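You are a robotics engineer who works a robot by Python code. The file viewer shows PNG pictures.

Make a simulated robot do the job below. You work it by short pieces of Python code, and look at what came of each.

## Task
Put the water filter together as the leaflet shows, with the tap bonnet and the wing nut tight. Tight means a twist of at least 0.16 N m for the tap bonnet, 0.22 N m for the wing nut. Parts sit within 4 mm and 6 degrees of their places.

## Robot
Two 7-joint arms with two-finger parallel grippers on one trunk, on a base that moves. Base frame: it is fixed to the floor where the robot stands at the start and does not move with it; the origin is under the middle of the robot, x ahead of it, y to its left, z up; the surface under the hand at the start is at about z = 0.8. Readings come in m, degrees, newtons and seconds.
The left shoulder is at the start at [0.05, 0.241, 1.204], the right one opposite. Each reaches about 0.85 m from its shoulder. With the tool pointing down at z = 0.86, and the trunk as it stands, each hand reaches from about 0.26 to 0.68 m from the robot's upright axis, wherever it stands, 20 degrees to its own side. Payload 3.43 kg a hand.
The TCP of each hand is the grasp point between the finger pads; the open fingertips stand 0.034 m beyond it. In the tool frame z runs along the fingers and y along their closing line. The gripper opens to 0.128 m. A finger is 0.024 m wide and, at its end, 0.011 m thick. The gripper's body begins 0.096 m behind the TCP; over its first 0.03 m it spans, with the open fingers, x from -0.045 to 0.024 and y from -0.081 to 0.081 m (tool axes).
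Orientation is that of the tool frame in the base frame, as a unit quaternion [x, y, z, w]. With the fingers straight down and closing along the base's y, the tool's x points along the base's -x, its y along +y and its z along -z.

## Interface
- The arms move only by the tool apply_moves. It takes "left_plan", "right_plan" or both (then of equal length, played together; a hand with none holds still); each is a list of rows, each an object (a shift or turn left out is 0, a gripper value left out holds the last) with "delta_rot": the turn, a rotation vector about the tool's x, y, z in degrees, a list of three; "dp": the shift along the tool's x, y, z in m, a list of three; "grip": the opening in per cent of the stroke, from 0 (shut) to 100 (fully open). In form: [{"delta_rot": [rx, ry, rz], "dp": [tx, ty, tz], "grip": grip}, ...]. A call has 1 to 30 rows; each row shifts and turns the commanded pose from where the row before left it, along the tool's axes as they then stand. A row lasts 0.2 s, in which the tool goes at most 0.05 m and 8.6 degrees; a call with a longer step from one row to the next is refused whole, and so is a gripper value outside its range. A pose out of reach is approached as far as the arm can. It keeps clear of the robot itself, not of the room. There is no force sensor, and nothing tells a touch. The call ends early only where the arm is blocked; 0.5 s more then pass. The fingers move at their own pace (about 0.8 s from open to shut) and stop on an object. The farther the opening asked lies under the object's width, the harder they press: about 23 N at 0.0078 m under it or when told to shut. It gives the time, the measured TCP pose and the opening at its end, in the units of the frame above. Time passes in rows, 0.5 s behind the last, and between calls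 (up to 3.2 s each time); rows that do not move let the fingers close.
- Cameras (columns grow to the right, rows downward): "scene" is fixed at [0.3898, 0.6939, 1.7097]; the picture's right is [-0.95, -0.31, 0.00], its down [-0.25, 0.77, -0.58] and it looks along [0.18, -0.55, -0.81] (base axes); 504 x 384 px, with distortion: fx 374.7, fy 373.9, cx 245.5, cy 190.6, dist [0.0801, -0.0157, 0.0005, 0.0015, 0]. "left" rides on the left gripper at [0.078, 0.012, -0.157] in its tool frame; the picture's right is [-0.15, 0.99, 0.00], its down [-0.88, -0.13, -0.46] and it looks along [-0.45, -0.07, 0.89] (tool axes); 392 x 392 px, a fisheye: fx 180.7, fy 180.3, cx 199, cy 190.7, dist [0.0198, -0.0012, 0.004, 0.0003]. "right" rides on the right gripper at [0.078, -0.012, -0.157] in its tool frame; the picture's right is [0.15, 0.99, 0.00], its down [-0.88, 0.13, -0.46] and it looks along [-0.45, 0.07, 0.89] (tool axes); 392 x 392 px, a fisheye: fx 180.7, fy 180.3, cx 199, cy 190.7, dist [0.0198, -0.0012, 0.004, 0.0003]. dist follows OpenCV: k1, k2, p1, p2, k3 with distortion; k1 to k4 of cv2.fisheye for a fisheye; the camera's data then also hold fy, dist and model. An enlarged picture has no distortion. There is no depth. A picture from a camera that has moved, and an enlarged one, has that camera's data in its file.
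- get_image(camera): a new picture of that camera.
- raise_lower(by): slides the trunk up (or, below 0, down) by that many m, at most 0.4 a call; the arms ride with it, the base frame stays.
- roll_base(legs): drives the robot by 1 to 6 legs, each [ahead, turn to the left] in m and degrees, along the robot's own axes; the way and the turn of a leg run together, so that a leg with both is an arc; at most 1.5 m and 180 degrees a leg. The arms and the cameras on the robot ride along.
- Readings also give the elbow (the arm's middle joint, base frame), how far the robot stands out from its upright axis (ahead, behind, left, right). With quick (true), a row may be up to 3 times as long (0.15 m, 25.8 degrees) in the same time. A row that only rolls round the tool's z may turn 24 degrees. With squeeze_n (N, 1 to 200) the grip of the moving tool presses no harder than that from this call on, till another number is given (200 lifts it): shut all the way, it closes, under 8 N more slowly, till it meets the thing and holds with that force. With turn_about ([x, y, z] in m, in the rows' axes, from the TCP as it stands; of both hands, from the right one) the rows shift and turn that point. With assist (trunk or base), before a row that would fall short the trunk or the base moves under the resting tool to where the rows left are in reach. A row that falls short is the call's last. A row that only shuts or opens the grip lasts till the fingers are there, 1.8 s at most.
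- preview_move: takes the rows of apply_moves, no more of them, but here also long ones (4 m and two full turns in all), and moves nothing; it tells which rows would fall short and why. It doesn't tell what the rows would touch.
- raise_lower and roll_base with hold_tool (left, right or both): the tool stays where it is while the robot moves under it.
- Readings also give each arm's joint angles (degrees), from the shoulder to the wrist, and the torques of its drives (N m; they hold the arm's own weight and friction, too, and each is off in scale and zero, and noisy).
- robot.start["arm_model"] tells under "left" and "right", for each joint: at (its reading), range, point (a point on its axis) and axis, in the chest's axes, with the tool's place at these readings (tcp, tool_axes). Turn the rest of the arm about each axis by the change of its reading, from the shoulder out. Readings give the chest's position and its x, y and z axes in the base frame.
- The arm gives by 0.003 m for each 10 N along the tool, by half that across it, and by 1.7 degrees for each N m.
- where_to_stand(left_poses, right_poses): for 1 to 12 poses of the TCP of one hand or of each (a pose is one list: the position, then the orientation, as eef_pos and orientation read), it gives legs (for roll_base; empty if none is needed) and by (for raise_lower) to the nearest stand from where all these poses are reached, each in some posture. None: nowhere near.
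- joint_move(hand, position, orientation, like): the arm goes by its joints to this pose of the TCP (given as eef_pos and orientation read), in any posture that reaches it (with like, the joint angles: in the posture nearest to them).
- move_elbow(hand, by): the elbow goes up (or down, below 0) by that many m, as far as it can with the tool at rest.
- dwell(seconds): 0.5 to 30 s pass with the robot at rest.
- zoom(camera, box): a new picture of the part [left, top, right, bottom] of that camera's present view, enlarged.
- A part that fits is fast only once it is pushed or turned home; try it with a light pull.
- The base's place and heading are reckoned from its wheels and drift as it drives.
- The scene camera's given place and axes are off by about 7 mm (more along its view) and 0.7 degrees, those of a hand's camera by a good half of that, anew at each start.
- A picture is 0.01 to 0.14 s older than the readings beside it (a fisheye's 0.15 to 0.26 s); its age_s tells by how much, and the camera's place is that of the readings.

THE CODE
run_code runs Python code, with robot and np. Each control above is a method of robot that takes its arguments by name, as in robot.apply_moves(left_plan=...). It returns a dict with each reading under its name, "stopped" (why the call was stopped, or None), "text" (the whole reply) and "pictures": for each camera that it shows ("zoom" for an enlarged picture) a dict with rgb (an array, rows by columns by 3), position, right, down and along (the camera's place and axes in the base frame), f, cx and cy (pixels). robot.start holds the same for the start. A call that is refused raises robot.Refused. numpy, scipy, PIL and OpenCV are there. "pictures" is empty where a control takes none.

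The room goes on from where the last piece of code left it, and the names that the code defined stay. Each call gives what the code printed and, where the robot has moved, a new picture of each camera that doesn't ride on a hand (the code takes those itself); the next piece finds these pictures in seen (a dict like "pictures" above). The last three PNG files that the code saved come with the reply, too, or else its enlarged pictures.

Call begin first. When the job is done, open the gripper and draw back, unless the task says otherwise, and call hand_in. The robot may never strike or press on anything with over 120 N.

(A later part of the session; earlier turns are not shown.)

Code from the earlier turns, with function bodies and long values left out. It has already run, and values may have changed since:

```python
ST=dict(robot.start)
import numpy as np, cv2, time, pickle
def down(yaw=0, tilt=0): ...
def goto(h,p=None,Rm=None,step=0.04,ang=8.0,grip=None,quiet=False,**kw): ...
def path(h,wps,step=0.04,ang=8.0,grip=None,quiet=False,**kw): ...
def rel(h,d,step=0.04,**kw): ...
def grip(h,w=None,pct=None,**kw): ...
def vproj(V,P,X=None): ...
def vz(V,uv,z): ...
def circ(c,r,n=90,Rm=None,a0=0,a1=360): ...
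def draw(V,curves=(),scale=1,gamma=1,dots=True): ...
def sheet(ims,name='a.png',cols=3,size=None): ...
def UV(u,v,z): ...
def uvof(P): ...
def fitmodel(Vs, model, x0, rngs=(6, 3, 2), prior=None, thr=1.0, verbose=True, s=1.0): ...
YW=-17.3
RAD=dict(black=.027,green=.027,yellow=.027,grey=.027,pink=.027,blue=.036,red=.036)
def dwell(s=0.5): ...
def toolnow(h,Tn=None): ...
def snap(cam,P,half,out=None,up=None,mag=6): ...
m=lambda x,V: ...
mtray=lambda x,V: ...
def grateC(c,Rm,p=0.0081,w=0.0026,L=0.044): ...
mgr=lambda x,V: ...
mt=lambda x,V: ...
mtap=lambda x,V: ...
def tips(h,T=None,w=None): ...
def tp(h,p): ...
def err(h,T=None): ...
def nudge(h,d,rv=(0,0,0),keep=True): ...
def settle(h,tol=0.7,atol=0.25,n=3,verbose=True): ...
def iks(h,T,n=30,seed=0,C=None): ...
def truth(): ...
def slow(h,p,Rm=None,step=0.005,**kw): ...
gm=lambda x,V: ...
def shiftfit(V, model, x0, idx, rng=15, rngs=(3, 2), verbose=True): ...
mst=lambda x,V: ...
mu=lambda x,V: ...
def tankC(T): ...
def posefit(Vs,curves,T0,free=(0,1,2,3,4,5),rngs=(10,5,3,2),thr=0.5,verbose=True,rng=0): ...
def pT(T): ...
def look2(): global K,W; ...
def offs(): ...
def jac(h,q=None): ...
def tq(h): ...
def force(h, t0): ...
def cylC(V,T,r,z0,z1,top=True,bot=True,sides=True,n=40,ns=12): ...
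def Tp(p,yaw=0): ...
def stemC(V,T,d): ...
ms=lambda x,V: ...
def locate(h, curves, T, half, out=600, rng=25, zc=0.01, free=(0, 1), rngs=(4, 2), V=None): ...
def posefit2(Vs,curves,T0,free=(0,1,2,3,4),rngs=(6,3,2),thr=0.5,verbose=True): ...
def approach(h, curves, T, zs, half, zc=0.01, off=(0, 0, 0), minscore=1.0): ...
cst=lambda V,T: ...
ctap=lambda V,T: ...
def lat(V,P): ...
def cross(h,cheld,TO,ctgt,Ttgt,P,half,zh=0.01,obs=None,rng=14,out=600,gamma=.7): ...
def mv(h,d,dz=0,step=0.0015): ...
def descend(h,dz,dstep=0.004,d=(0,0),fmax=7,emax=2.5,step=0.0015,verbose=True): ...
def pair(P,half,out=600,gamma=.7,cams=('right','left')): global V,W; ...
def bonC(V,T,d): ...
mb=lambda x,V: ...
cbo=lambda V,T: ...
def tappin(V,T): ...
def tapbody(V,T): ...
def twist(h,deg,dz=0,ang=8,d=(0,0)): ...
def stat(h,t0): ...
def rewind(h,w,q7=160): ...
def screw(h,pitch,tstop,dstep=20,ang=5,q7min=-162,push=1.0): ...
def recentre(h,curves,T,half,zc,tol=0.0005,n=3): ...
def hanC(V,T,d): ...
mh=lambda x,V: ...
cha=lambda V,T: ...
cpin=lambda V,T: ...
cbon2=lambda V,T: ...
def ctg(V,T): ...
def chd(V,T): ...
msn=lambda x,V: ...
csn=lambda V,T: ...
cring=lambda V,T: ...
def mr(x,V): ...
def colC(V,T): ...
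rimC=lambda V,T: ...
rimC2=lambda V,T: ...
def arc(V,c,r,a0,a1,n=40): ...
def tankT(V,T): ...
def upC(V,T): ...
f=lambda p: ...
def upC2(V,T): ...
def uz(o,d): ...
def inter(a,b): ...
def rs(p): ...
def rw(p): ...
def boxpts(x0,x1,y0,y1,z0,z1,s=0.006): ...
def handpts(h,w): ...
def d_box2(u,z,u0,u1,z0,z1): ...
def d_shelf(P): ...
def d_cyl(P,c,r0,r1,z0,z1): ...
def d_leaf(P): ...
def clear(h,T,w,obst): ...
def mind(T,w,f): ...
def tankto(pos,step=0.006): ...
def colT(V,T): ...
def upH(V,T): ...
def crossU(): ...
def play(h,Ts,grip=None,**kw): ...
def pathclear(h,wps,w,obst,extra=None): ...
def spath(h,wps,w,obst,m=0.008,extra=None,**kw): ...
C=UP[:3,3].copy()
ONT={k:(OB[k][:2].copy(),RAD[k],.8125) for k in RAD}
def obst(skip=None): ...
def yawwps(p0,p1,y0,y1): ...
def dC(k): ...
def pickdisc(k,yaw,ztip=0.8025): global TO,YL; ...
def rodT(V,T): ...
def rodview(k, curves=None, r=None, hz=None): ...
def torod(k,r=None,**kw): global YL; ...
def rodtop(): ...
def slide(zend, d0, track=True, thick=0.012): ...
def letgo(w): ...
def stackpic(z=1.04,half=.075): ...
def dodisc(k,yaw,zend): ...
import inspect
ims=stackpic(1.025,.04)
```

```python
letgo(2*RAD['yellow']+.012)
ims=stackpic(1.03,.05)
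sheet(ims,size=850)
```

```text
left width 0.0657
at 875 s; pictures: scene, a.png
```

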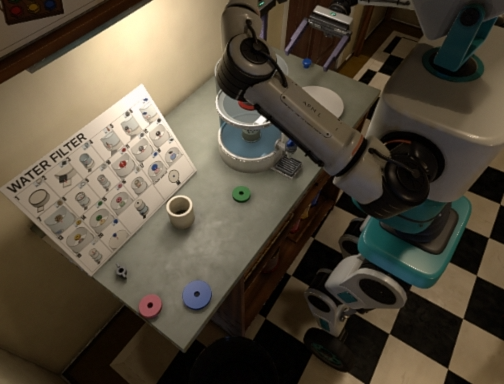

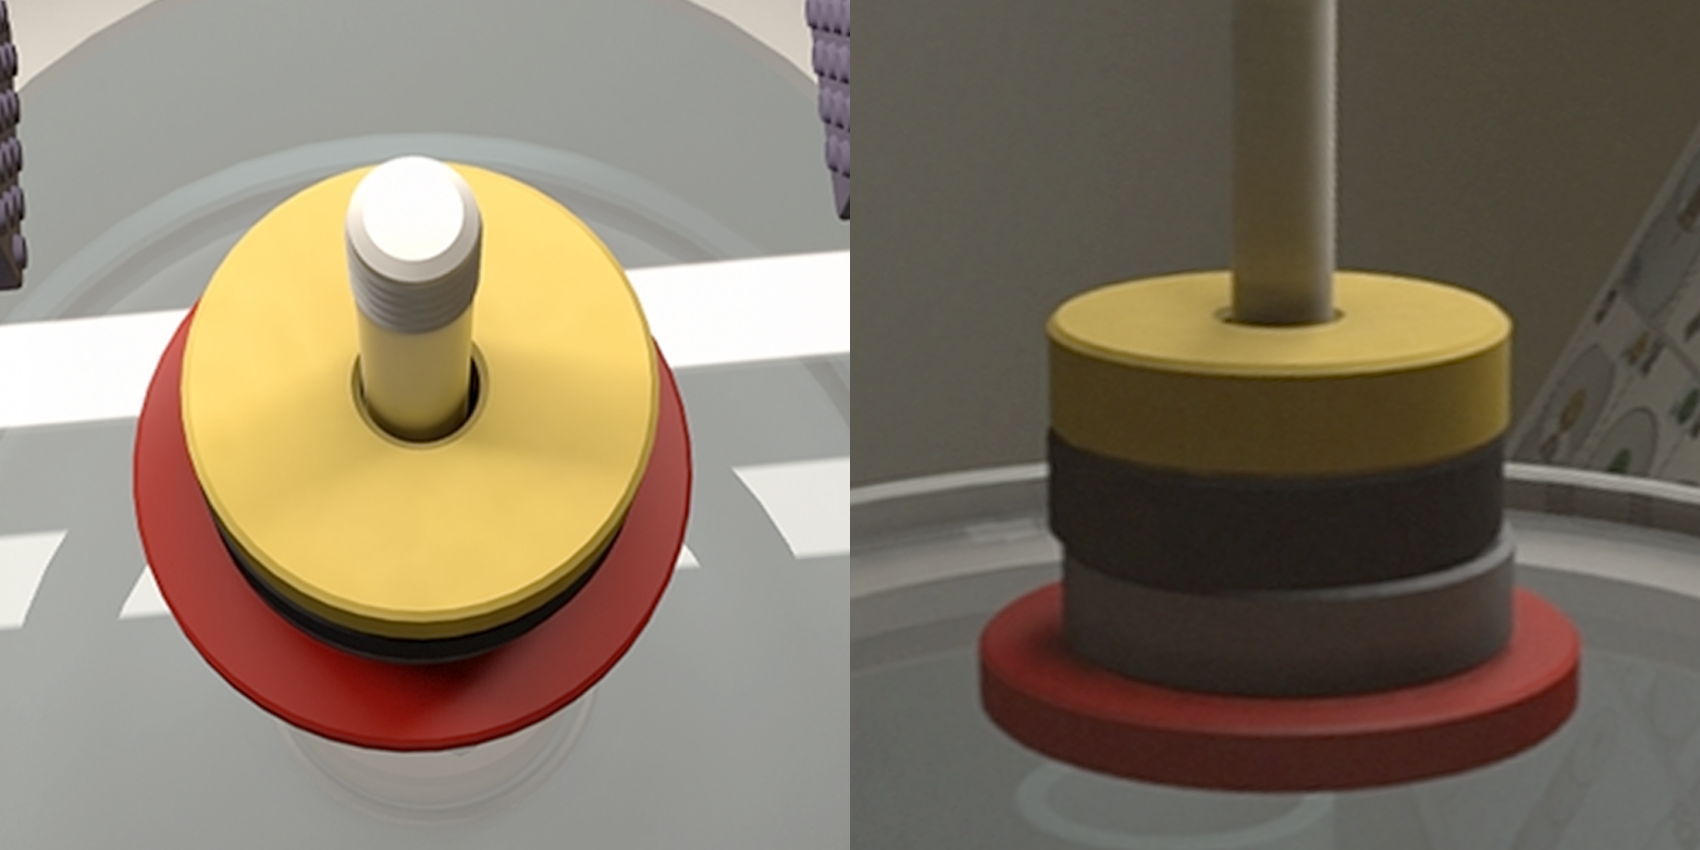

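```python
RODLO=.066
print(dodisc('green',-30,1.0415))
```

```text
left pos [0.5979 0.103  0.8963] yaw -47.3 z [ 0.  0. -1.] err mm [-0.7  4.1 -3.7] deg [0.   0.   0.01] w 0.0677 q [  88   45 -102  113  -96   79 -141]
  z 0.8737 part [0.5991 0.0984 0.8   ] part-tool mm [ 1.5 -0.7] score 2.8
  z 0.8502 part [0.5989 0.0989 0.8   ] part-tool mm [-0.4 -0.5] score 2.7
  part-tool [  0.2  -0.4 -37.1] score 2.6
left width 0.0586
left width 0.0527
  in hand [-0.0003  0.0004  0.0367] slip [-0.    0.01] score 2.4
left pos [ 0.6278 -0.0842  1.1583] yaw -17.1 z [ 0.  0. -1.] err mm [-2.4  2.9 -1.4] deg [0.   0.   0.16] w 0.0527 q [ 114    7  -91   66  -69  101 -119]
  rod-part own [-0.91  2.32] score 2.0 3.4 | along n own -1.70 side -0.60 | z 1.1009 rod [ 0.6305 -0.0859]
  rod-part own [-0.37  0.64] score 2.1 3.3 | along n own -0.58 side -0.20 | z 1.1003 rod [ 0.6312 -0.0856]
  rod-part own [-0.18 -0.3 ] score 2.0 3.3 | along n own -0.05 side 0.40 | z 1.1006 rod [ 0.6305 -0.0857]
  z 1.0826 rod-part [ 0.7 -0.1] s 4.5 err [-1.1  1.2 -0.2] F [-0. -0. -0.]
  z 1.0659 rod-part [ 0.3 -0.8] s 3.2 err [-0.8  2.3 -0.8] F [ 0.3  1.  -0.4]
  z 1.0499 rod-part [0.7 0.7] s 3.1 err [-1.5  1.1 -0.8] F [ 1.3  0.2 -0.5]
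  z 1.0450 rod-part [ 1.1 -0.4] s 3.1 err [-2.2  2.2 -0.3] F [ 0.8  1.  -0.5]
  contact True at z 1.0440 expected 1.0415
False
(np.False_, np.float64(1.044011838417988))
at 913 s; pictures: scene, a.png
```

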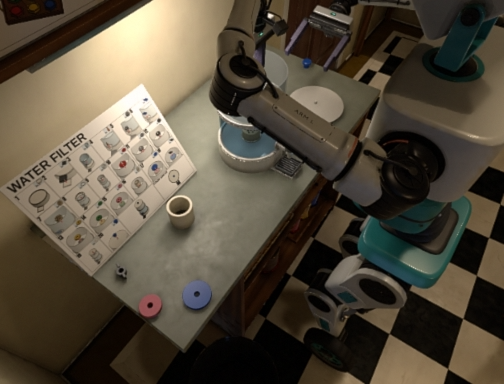

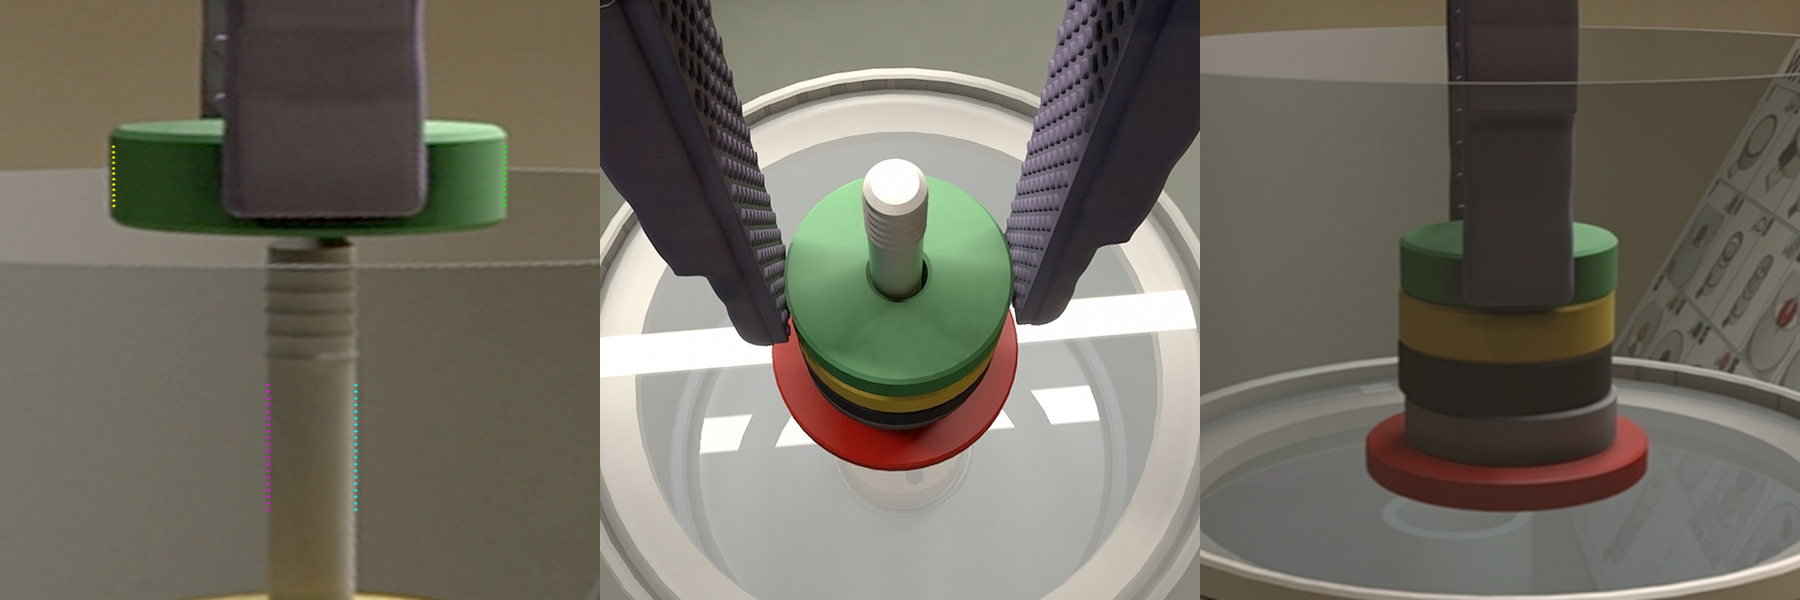

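```python
letgo(2*RAD['green']+.012)
ims=stackpic(1.05,.06)
sheet(ims,size=850)
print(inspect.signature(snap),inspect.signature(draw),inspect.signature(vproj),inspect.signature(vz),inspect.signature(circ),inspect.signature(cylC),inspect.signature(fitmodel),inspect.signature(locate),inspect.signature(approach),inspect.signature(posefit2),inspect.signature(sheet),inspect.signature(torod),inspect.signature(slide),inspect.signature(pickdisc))
```

```text
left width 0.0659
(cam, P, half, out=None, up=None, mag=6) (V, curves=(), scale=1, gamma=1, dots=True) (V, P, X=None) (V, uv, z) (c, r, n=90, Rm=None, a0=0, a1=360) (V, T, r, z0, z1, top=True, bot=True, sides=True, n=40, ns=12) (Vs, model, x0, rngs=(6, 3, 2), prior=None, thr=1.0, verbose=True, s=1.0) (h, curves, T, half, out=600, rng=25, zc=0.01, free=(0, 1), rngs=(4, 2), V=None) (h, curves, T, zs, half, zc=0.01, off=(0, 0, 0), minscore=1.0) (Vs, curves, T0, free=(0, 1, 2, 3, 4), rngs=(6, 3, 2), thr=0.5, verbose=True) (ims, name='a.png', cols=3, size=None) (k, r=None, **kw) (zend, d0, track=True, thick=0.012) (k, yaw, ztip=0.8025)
at 917 s; pictures: scene, a.png
```

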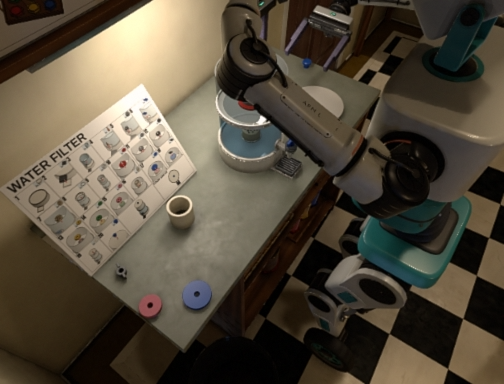

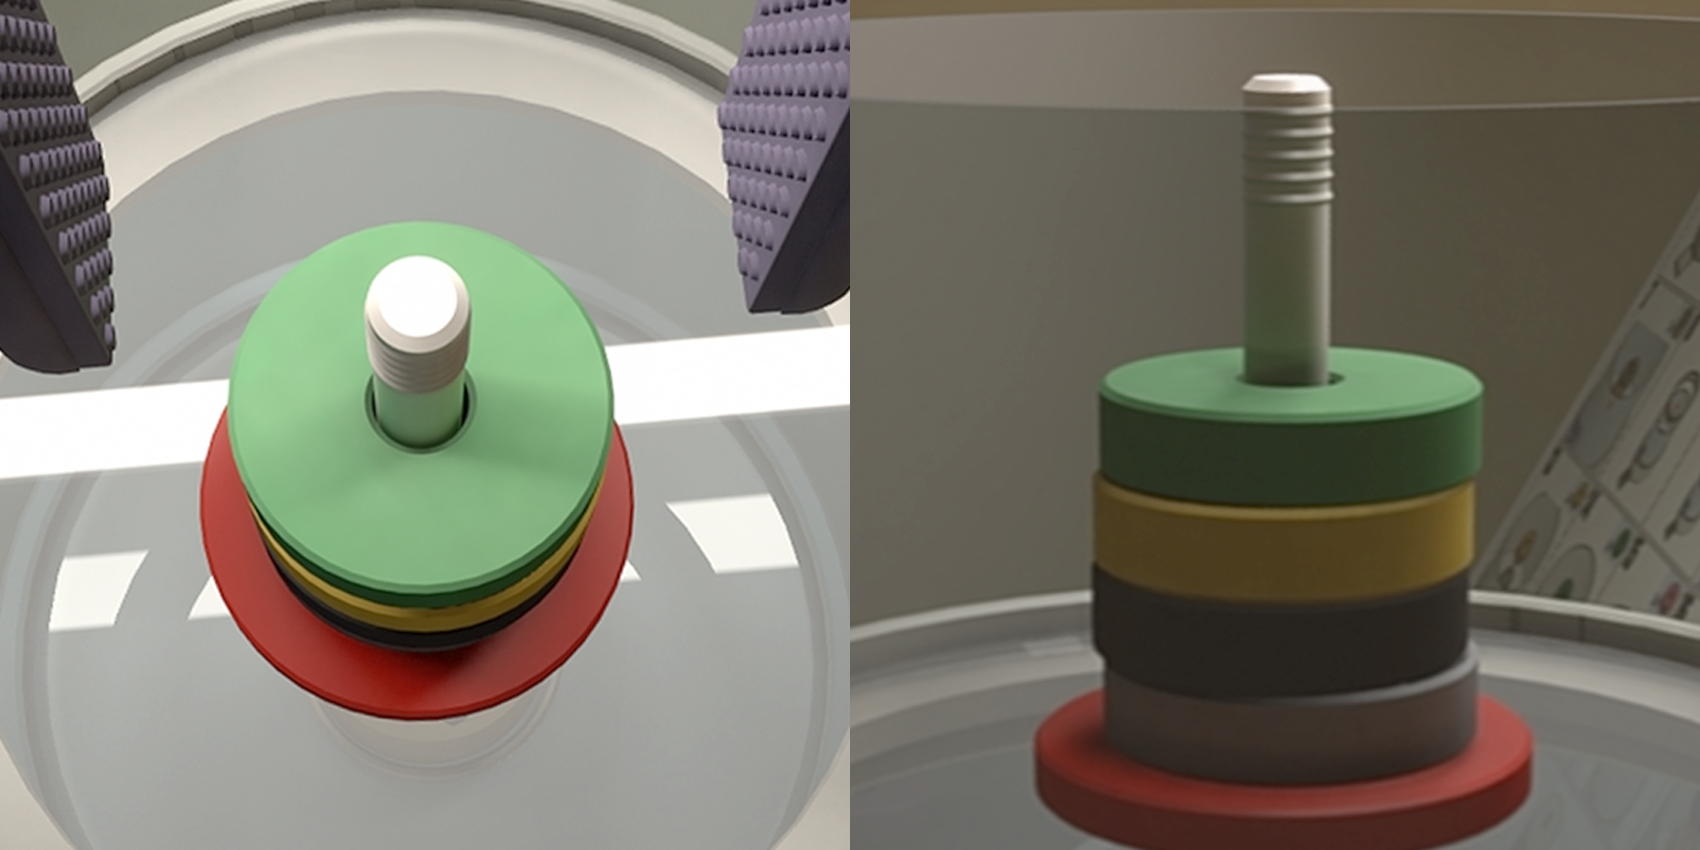

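```python
RODLO=.074
print(dodisc('pink',40,1.0565))
```

```text
left pos [0.6959 0.4837 0.8969] yaw 23.0 z [ 0.    -0.002 -1.   ] err mm [-5.   2.1 -3.1] deg [-0.11 -0.02  0.26] w 0.0682 q [  91   85 -104   84  -88   77 -141]
  z 0.8737 part [0.7011 0.4818 0.8   ] part-tool mm [ 1.5 -1.7] score 2.9
  z 0.8515 part [0.7001 0.4815 0.8   ] part-tool mm [-1.5 -0.8] score 2.7
  part-tool [  0.6   0.8 -36.7] score 2.6
left width 0.0587
left width 0.0521
  in hand [-0.0006  0.0003  0.0363] slip [0.01 0.  ] score 2.2
left pos [ 0.6242 -0.0864  1.1573] yaw -17.2 z [ 0.002  0.002 -1.   ] err mm [-6.   0.7 -2. ] deg [ 0.1  -0.13  0.05] w 0.0521 q [ 113    7  -89   67  -70  102 -118]
  rod-part own [-2.6   2.42] score 2.2 3.5 | along n own -3.32 side -2.60 | z 1.1025 rod [ 0.6306 -0.0861]
  rod-part own [-1.2  -0.61] score 2.2 3.8 | along n own -0.89 side -0.20 | z 1.1020 rod [ 0.6305 -0.0855]
  rod-part own [-0.27 -0.2 ] score 2.0 3.7 | along n own -0.18 side 0.60 | z 1.1021 rod [ 0.6299 -0.0861]
  z 1.0820 rod-part [-0.7  0.6] s 4.6 err [-2.5  0.3 -0.7] F [-0. -0. -0.]
  z 1.0651 rod-part [0.5 0.5] s 2.5 err [-2.7 -0.2 -1.5] F [ 1.3  2.3 -0.6]
  z 1.0595 rod-part [0.5 0.5] s 2.5 err [-3.6 -0.7 -1.5] F [-0.2  2.7  0.6]
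  contact True at z 1.0556 expected 1.0565
True
left width 0.0662
(np.True_, np.float64(1.05562557224314))
at 961 s; pictures: scene, a.png
```

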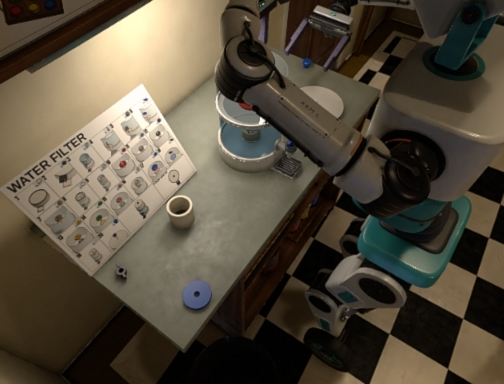

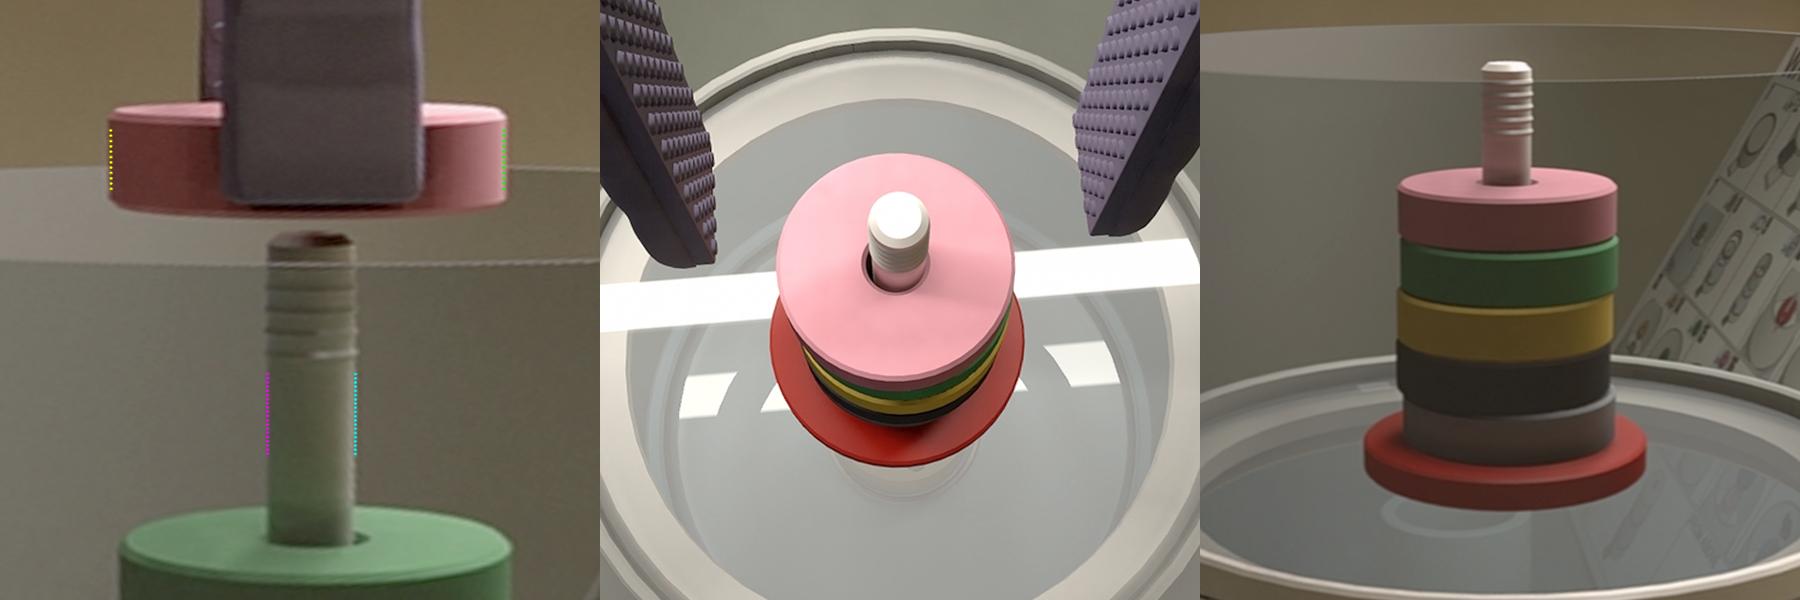

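```python
import dis,linecache
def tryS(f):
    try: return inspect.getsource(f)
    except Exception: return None
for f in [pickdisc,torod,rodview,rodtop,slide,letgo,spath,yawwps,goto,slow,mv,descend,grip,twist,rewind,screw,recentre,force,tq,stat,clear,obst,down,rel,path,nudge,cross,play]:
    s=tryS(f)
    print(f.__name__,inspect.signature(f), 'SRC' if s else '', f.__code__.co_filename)
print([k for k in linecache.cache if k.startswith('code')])
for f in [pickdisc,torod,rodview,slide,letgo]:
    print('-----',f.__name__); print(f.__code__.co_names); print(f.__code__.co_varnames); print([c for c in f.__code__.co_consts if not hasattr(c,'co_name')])
```

```text
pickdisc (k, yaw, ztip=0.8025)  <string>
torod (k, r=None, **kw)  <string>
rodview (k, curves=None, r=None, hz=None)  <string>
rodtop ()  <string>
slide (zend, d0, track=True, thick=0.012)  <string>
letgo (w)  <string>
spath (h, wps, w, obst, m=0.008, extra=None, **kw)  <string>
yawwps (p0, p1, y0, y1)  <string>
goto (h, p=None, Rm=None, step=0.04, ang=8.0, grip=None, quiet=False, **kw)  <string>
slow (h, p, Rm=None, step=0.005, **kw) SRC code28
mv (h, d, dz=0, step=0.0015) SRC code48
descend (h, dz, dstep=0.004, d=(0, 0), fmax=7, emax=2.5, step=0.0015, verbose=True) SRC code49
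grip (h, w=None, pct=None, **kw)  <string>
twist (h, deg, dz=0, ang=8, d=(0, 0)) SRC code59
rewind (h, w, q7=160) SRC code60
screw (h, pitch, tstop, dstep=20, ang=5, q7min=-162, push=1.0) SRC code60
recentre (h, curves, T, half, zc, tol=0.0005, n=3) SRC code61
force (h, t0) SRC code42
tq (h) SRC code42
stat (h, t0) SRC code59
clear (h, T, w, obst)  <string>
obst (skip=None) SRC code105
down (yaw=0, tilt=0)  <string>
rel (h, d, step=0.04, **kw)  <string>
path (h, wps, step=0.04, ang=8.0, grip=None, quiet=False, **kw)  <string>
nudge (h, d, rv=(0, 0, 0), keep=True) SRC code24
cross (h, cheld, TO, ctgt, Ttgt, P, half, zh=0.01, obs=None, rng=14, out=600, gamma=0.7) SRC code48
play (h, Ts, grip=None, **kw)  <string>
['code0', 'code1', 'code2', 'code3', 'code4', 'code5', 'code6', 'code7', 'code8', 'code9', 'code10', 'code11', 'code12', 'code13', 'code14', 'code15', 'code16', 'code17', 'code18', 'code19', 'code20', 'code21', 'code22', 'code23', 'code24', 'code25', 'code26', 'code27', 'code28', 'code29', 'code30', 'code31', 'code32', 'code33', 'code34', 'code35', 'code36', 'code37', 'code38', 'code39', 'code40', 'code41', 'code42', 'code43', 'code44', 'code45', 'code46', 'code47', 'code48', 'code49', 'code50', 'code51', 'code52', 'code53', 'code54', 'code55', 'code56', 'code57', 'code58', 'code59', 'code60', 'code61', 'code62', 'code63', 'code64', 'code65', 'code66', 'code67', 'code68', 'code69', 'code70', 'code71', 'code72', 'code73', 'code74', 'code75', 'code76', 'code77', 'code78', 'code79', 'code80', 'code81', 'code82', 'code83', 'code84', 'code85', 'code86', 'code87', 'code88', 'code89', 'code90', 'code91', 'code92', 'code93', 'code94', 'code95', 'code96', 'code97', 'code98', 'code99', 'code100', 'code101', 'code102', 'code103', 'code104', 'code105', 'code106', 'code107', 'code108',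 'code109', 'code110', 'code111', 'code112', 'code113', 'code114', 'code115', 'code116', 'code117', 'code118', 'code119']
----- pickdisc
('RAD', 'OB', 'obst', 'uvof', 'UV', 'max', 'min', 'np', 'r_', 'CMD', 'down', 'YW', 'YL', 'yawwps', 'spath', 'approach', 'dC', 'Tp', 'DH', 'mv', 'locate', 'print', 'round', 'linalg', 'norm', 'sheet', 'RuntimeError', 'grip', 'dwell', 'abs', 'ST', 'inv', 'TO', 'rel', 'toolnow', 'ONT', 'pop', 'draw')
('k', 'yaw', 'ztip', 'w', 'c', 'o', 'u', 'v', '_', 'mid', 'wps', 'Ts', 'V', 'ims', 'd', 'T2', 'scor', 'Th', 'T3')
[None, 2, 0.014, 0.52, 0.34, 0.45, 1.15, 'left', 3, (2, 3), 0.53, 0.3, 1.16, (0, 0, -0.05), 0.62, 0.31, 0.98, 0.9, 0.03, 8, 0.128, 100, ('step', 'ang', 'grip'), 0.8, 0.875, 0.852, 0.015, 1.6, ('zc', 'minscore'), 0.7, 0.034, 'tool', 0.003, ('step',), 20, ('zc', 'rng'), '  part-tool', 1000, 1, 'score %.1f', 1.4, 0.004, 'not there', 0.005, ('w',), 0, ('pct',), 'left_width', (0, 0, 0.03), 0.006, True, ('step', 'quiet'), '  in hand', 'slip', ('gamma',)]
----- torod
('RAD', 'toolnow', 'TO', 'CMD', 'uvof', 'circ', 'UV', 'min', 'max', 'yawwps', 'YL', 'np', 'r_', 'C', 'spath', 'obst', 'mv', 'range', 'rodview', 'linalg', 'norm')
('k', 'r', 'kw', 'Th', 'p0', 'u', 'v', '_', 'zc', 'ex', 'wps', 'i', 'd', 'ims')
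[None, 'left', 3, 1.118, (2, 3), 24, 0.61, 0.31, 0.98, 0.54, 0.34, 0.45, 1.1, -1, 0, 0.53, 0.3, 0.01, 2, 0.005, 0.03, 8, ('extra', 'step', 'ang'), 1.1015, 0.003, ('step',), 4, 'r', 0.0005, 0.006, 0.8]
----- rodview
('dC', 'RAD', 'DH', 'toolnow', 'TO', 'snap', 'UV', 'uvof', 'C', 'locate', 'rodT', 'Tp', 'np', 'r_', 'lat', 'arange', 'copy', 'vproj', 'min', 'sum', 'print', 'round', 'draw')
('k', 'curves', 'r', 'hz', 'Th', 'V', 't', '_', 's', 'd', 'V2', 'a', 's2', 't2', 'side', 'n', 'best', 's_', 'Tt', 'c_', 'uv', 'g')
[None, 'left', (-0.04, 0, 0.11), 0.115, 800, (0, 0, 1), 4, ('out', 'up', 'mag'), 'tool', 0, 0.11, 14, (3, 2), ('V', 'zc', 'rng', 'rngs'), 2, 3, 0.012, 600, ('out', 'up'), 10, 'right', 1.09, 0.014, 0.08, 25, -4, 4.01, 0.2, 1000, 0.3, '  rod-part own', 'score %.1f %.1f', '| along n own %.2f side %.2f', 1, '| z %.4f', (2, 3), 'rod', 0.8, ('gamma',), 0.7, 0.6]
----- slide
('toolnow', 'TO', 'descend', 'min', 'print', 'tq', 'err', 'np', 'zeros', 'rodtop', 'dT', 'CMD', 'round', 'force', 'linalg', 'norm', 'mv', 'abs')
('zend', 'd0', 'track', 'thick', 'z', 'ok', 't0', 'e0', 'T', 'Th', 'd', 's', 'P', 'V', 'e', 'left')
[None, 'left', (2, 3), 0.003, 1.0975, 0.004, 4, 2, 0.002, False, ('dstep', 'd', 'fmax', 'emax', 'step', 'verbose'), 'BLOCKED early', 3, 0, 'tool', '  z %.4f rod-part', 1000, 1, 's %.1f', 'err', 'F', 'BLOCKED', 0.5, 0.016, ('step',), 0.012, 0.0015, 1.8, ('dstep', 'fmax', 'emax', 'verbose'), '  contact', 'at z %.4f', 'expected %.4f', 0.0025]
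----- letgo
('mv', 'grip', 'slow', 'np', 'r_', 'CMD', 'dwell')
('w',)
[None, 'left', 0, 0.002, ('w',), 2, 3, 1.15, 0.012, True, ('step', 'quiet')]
at 961 s; pictures: none, as the robot has not moved
```

```python
SL0=np.array([.733,.225,.8]);print(uvof(SL0))
wps=[(UV(.53,.30,1.16),down(YW)),(UV(.53,.40,1.05),None),(UV(.56,.43,.97),None)]
spath('left',wps,.1,obst(),step=.03,grip=.096/.128*100);dwell()
Va=snap('left',SL0+[0,0,.033],.065,out=800,up=[0,0,1])
spath('left',[(np.r_[SL0[:2],.945],None)],.1,obst(),step=.008);dwell()
Vb=snap('left',SL0+[0,0,.033],.065,out=800,up=[0,0,1])
slC=lambda V,T,ro=.036,ri=.029,hh=.066: cylC(V,T,ro,0,hh)+[circ(T[:3,3]+T[:3,2]*hh,ri,40)]
sheet([draw(X_,slC(X_,Tp(SL0)),gamma=.7) for X_ in(Va,Vb)])
```

```text
[0.635  0.4291 0.8   ]
left pos [0.6588 0.2474 0.97  ] yaw -17.2 z [ 0.     0.002 -1.   ] err mm [-2.1 -0.2  0. ] deg [ 0.11 -0.02  0.05] w 0.0962 q [  95   68  -97  110  -89   88 -139]
left pos [0.7313 0.2254 0.9429] yaw -17.2 z [ 0.002  0.002 -1.   ] err mm [-1.7  0.4 -2.1] deg [ 0.1  -0.13  0.05] w 0.0962 q [  91   56  -96   90  -90   84 -146]
at 969 s; pictures: scene, a.png
```

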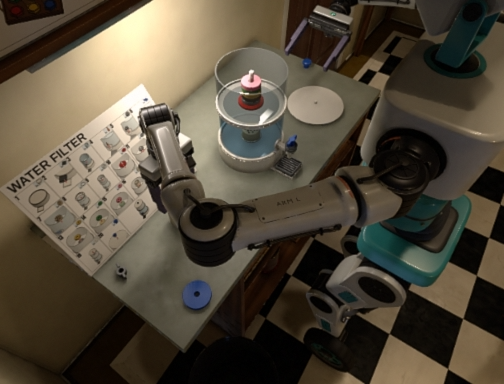

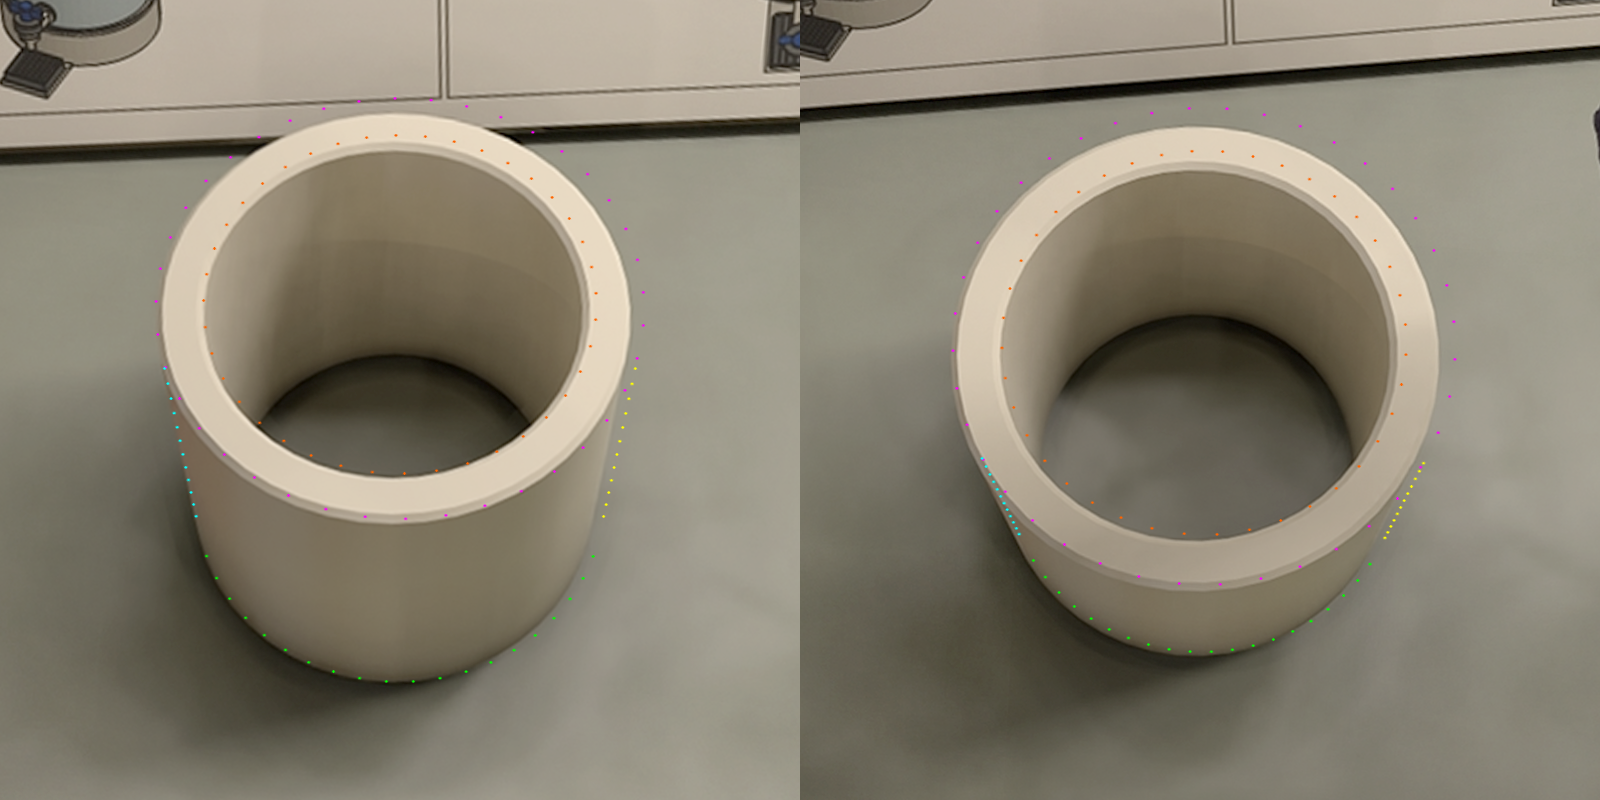

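```python
def slM(y,V):
    T=Tp([SL0[0]+y[0]/1000,SL0[1]+y[1]/1000,.8]);ro,ri,hh=.035+y[2]/1000,.028+y[3]/1000,.065+y[4]/1000
    c=T[:3,3]
    return cylC(V,T,ro,0.001,hh-.001,top=False)+[arc(V,c+[0,0,hh-.0005],ro,95,265,40),arc(V,c+[0,0,hh-.0005],ri+.0004,-70,70,40),arc(V,c+[0,0,.0005],ri,130,230,20)]
y=fitmodel([Va,Vb],slM,np.array([-1.,1,0,0,0]),rngs=(12,8,4,3,2),thr=.5);print(y)
Lf=snap('left',UV(.76,.52,.89),.17,out=900,up=[0,0,1],mag=4)
sheet([draw(X_,slM(y,X_),gamma=.7) for X_ in(Va,Vb)]);sheet([draw(Lf,gamma=.7)],name='b.png')
```

```text
fit [-0.9697  1.7734 -0.3611 -0.194   1.2069] res [['0.27/12', '0.52/11', '0.85/19', '0.97/35', '1.24/40', '1.36/18'], ['1.64/10', '0.89/12', '1.31/13', '0.56/40', '0.45/40', '0.20/20']]
[-0.9697  1.7734 -0.3611 -0.194   1.2069]
at 969 s; pictures: a.png, b.png
```

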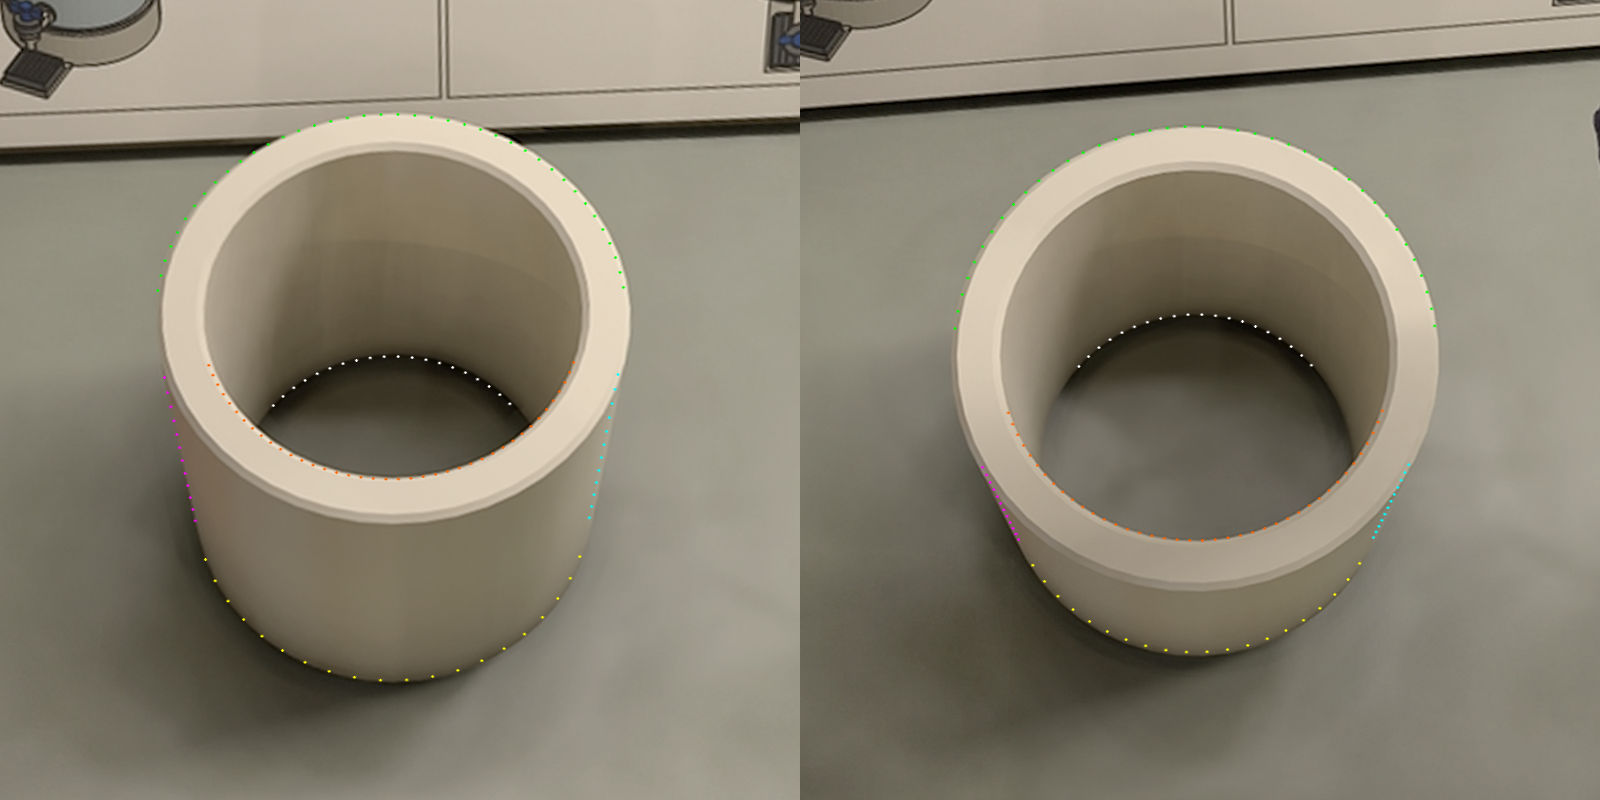

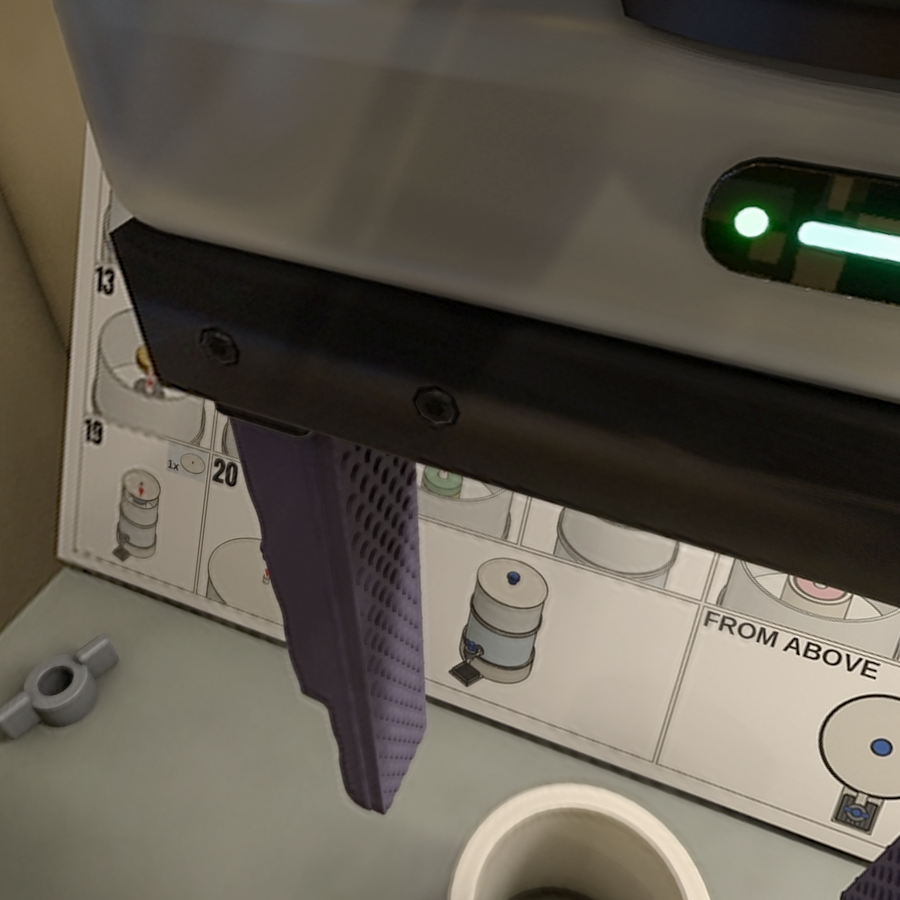

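```python
SL=np.array([SL0[0]+y[0]/1000,SL0[1]+y[1]/1000,.8]);RO,RI,HS=.0348,.0279,.066
def slC(V,T):
    c=T[:3,3];z=T[:3,2]
    if V['cam']=='left':
        return [arc(V,c+z*(HS-.0005),RO,125,235,40),arc(V,c+z*(HS-.0005),RI+.0004,-70,70,40),arc(V,c+z*.0005,RI,135,225,20),arc(V,c+z*.001,RO,-45,45,20)]
    return cylC(V,T,RO,.002,HS-.002,top=False,bot=False,ns=30)
ONT['sleeve']=(SL[:2].copy(),.035,.866)
Ts,V,ims,d=approach('left',slC,Tp(SL),[.925,.905],.055,zc=.045,minscore=1.2)
grip('left',w=.084)
mv('left',d*.7,.868-V['tool'][2,3],step=0.004)
T2,V,scor=locate('left',slC,Ts,.055,zc=.045,rng=20);d=T2[:3,3]-V['tool'][:3,3];print('part-tool',(d*1000).round(1),'score %.1f'%scor,err('left'))
sheet(ims+[draw(V,slC(V,T2),gamma=.7)])
```

```text
z 0.9238 part [0.7323 0.2269 0.8   ] part-tool mm [1.4 0.8] score 3.0
  z 0.9041 part [0.7326 0.2271 0.8   ] part-tool mm [-0.5 -0.1] score 2.9
left width 0.0838
part-tool [ -0.4  -2.  -67.3] score 2.9 (array([-0.5443,  1.1643, -1.5901]), array([ 0.0787, -0.1003,  0.1091]))
at 976 s; pictures: scene, a.png
```

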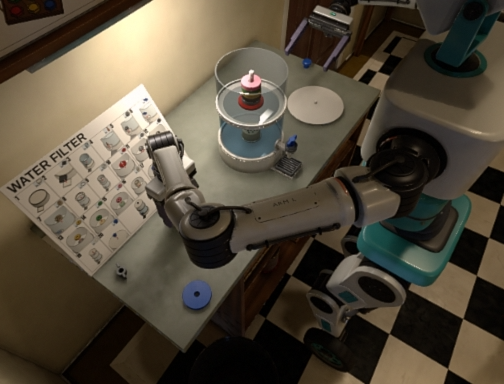

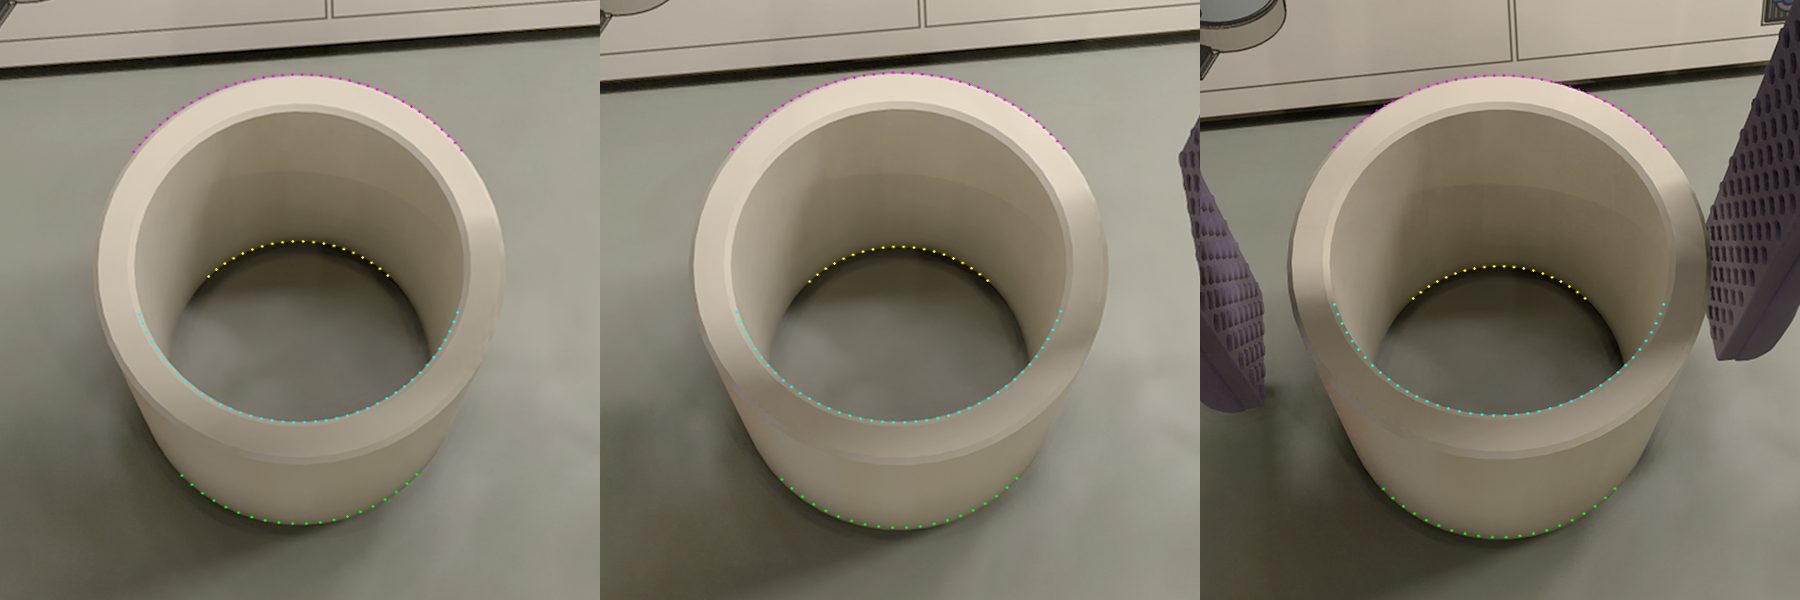

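```python
T2,V=recentre('left',slC,T2,.055,.045)
grip('left',w=.075);grip('left',pct=0);dwell();print(ST['left_width'],err('left'))
assert abs(ST['left_width']-.069)<.004
T2,V,scor=locate('left',slC,T2,.055,zc=.045,rng=20);TO=np.linalg.inv(V['tool'])@T2
rel('left',[0,0,.03],step=0.006,quiet=True);dwell()
Th=toolnow('left')@TO;T3,V,scor=locate('left',slC,Th,.055,zc=.045,rng=20);print('in hand',TO[:3,3],'slip',((T3-Th)[:2,3]*1000).round(2),'score %.1f'%scor,pT(Th))
ONT.pop('sleeve')
sheet([draw(V,slC(V,T3),gamma=.7)])
```

```text
part [0.7317 0.2264 0.8   ] part-tool [-0.4 -2. ] tool z 0.8673 score 2.9
  part [0.7319 0.2259 0.8   ] part-tool [ 0.2 -0.4] tool z 0.8676 score 2.9
left width 0.0751
left width 0.0696
0.0696 (array([-0.9557,  0.3428, -1.3082]), array([ 0.1174, -0.1255, -0.0007]))
in hand [-0.0002  0.0002  0.0676] slip [-0.26 -0.18] score 2.3 p [0.733  0.2254 0.8302] yaw -0.02 tilt [-0.07 -0.04]
at 981 s; pictures: scene, a.png
```

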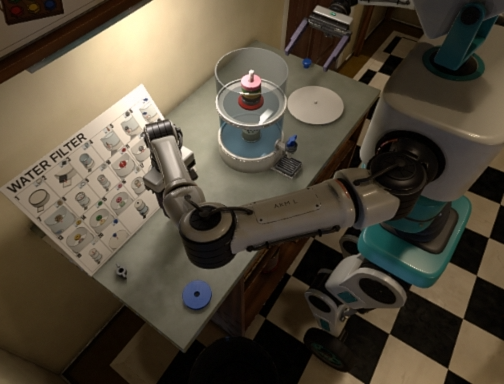

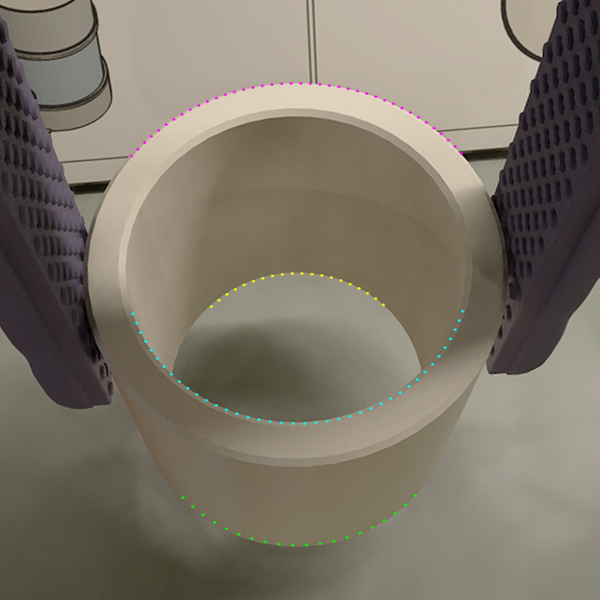

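```python
ex=np.vstack([circ(TO[:3,3],RO,24),circ(TO[:3,3]-[0,0,.033],RO,24)])
zc=1.12+TO[2,3]
wps=[(UV(.60,.42,.99),None),(UV(.54,.40,1.12),None),(UV(.54,.30,zc+.005),None),(np.r_[C[:2],zc],None)]
spath('left',wps,.07,obst(),extra=ex,step=.025);dwell()
Th=toolnow('left')@TO;mv('left',C[:2]-Th[:2,3],1.106-Th[2,3],step=.003)
V=snap('left',UV(*(uvof(C)+[-.04,0,.11])),.115,out=800,up=[0,0,1],mag=4);Th=V['tool']@TO
t,_,s=locate(None,rodT,Tp(C),0,V=V,zc=.11,rng=14,rngs=(3,2));d=t[:2,3]-Th[:2,3];print(t[:3,3],d*1000,s)
assert np.linalg.norm(d)<.006
mv('left',d*.8,1.076-Th[2,3],step=.003)
Th=toolnow('left')@TO;print(pT(Th),err('left'))
V=snap('left',np.r_[C[:2],1.095],.065,out=850,up=[0,0,1]);W=snap('right',np.r_[C[:2],1.065],.07,out=850,up=[0,0,1])
sheet([draw(X_,slC(X_,Th),gamma=.7) for X_ in(V,W)])
```

```text
left pos [ 0.6272 -0.0886  1.1836] yaw -17.2 z [ 0.002  0.002 -1.   ] err mm [-3.  -1.5 -4. ] deg [ 0.1  -0.13  0.05] w 0.0696 q [ 117    5  -92   62  -66  103 -121]
[ 0.6311 -0.087   0.9919] [0.0781 0.2416] 2.080415751630876
p [ 0.6307 -0.0867  1.0763] yaw 0.04 tilt [-0.01  0.06] (array([-2.4546, -0.6603, -1.5684]), array([ 0.0586, -0.1344,  0.0371]))
at 992 s; pictures: scene, a.png
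```

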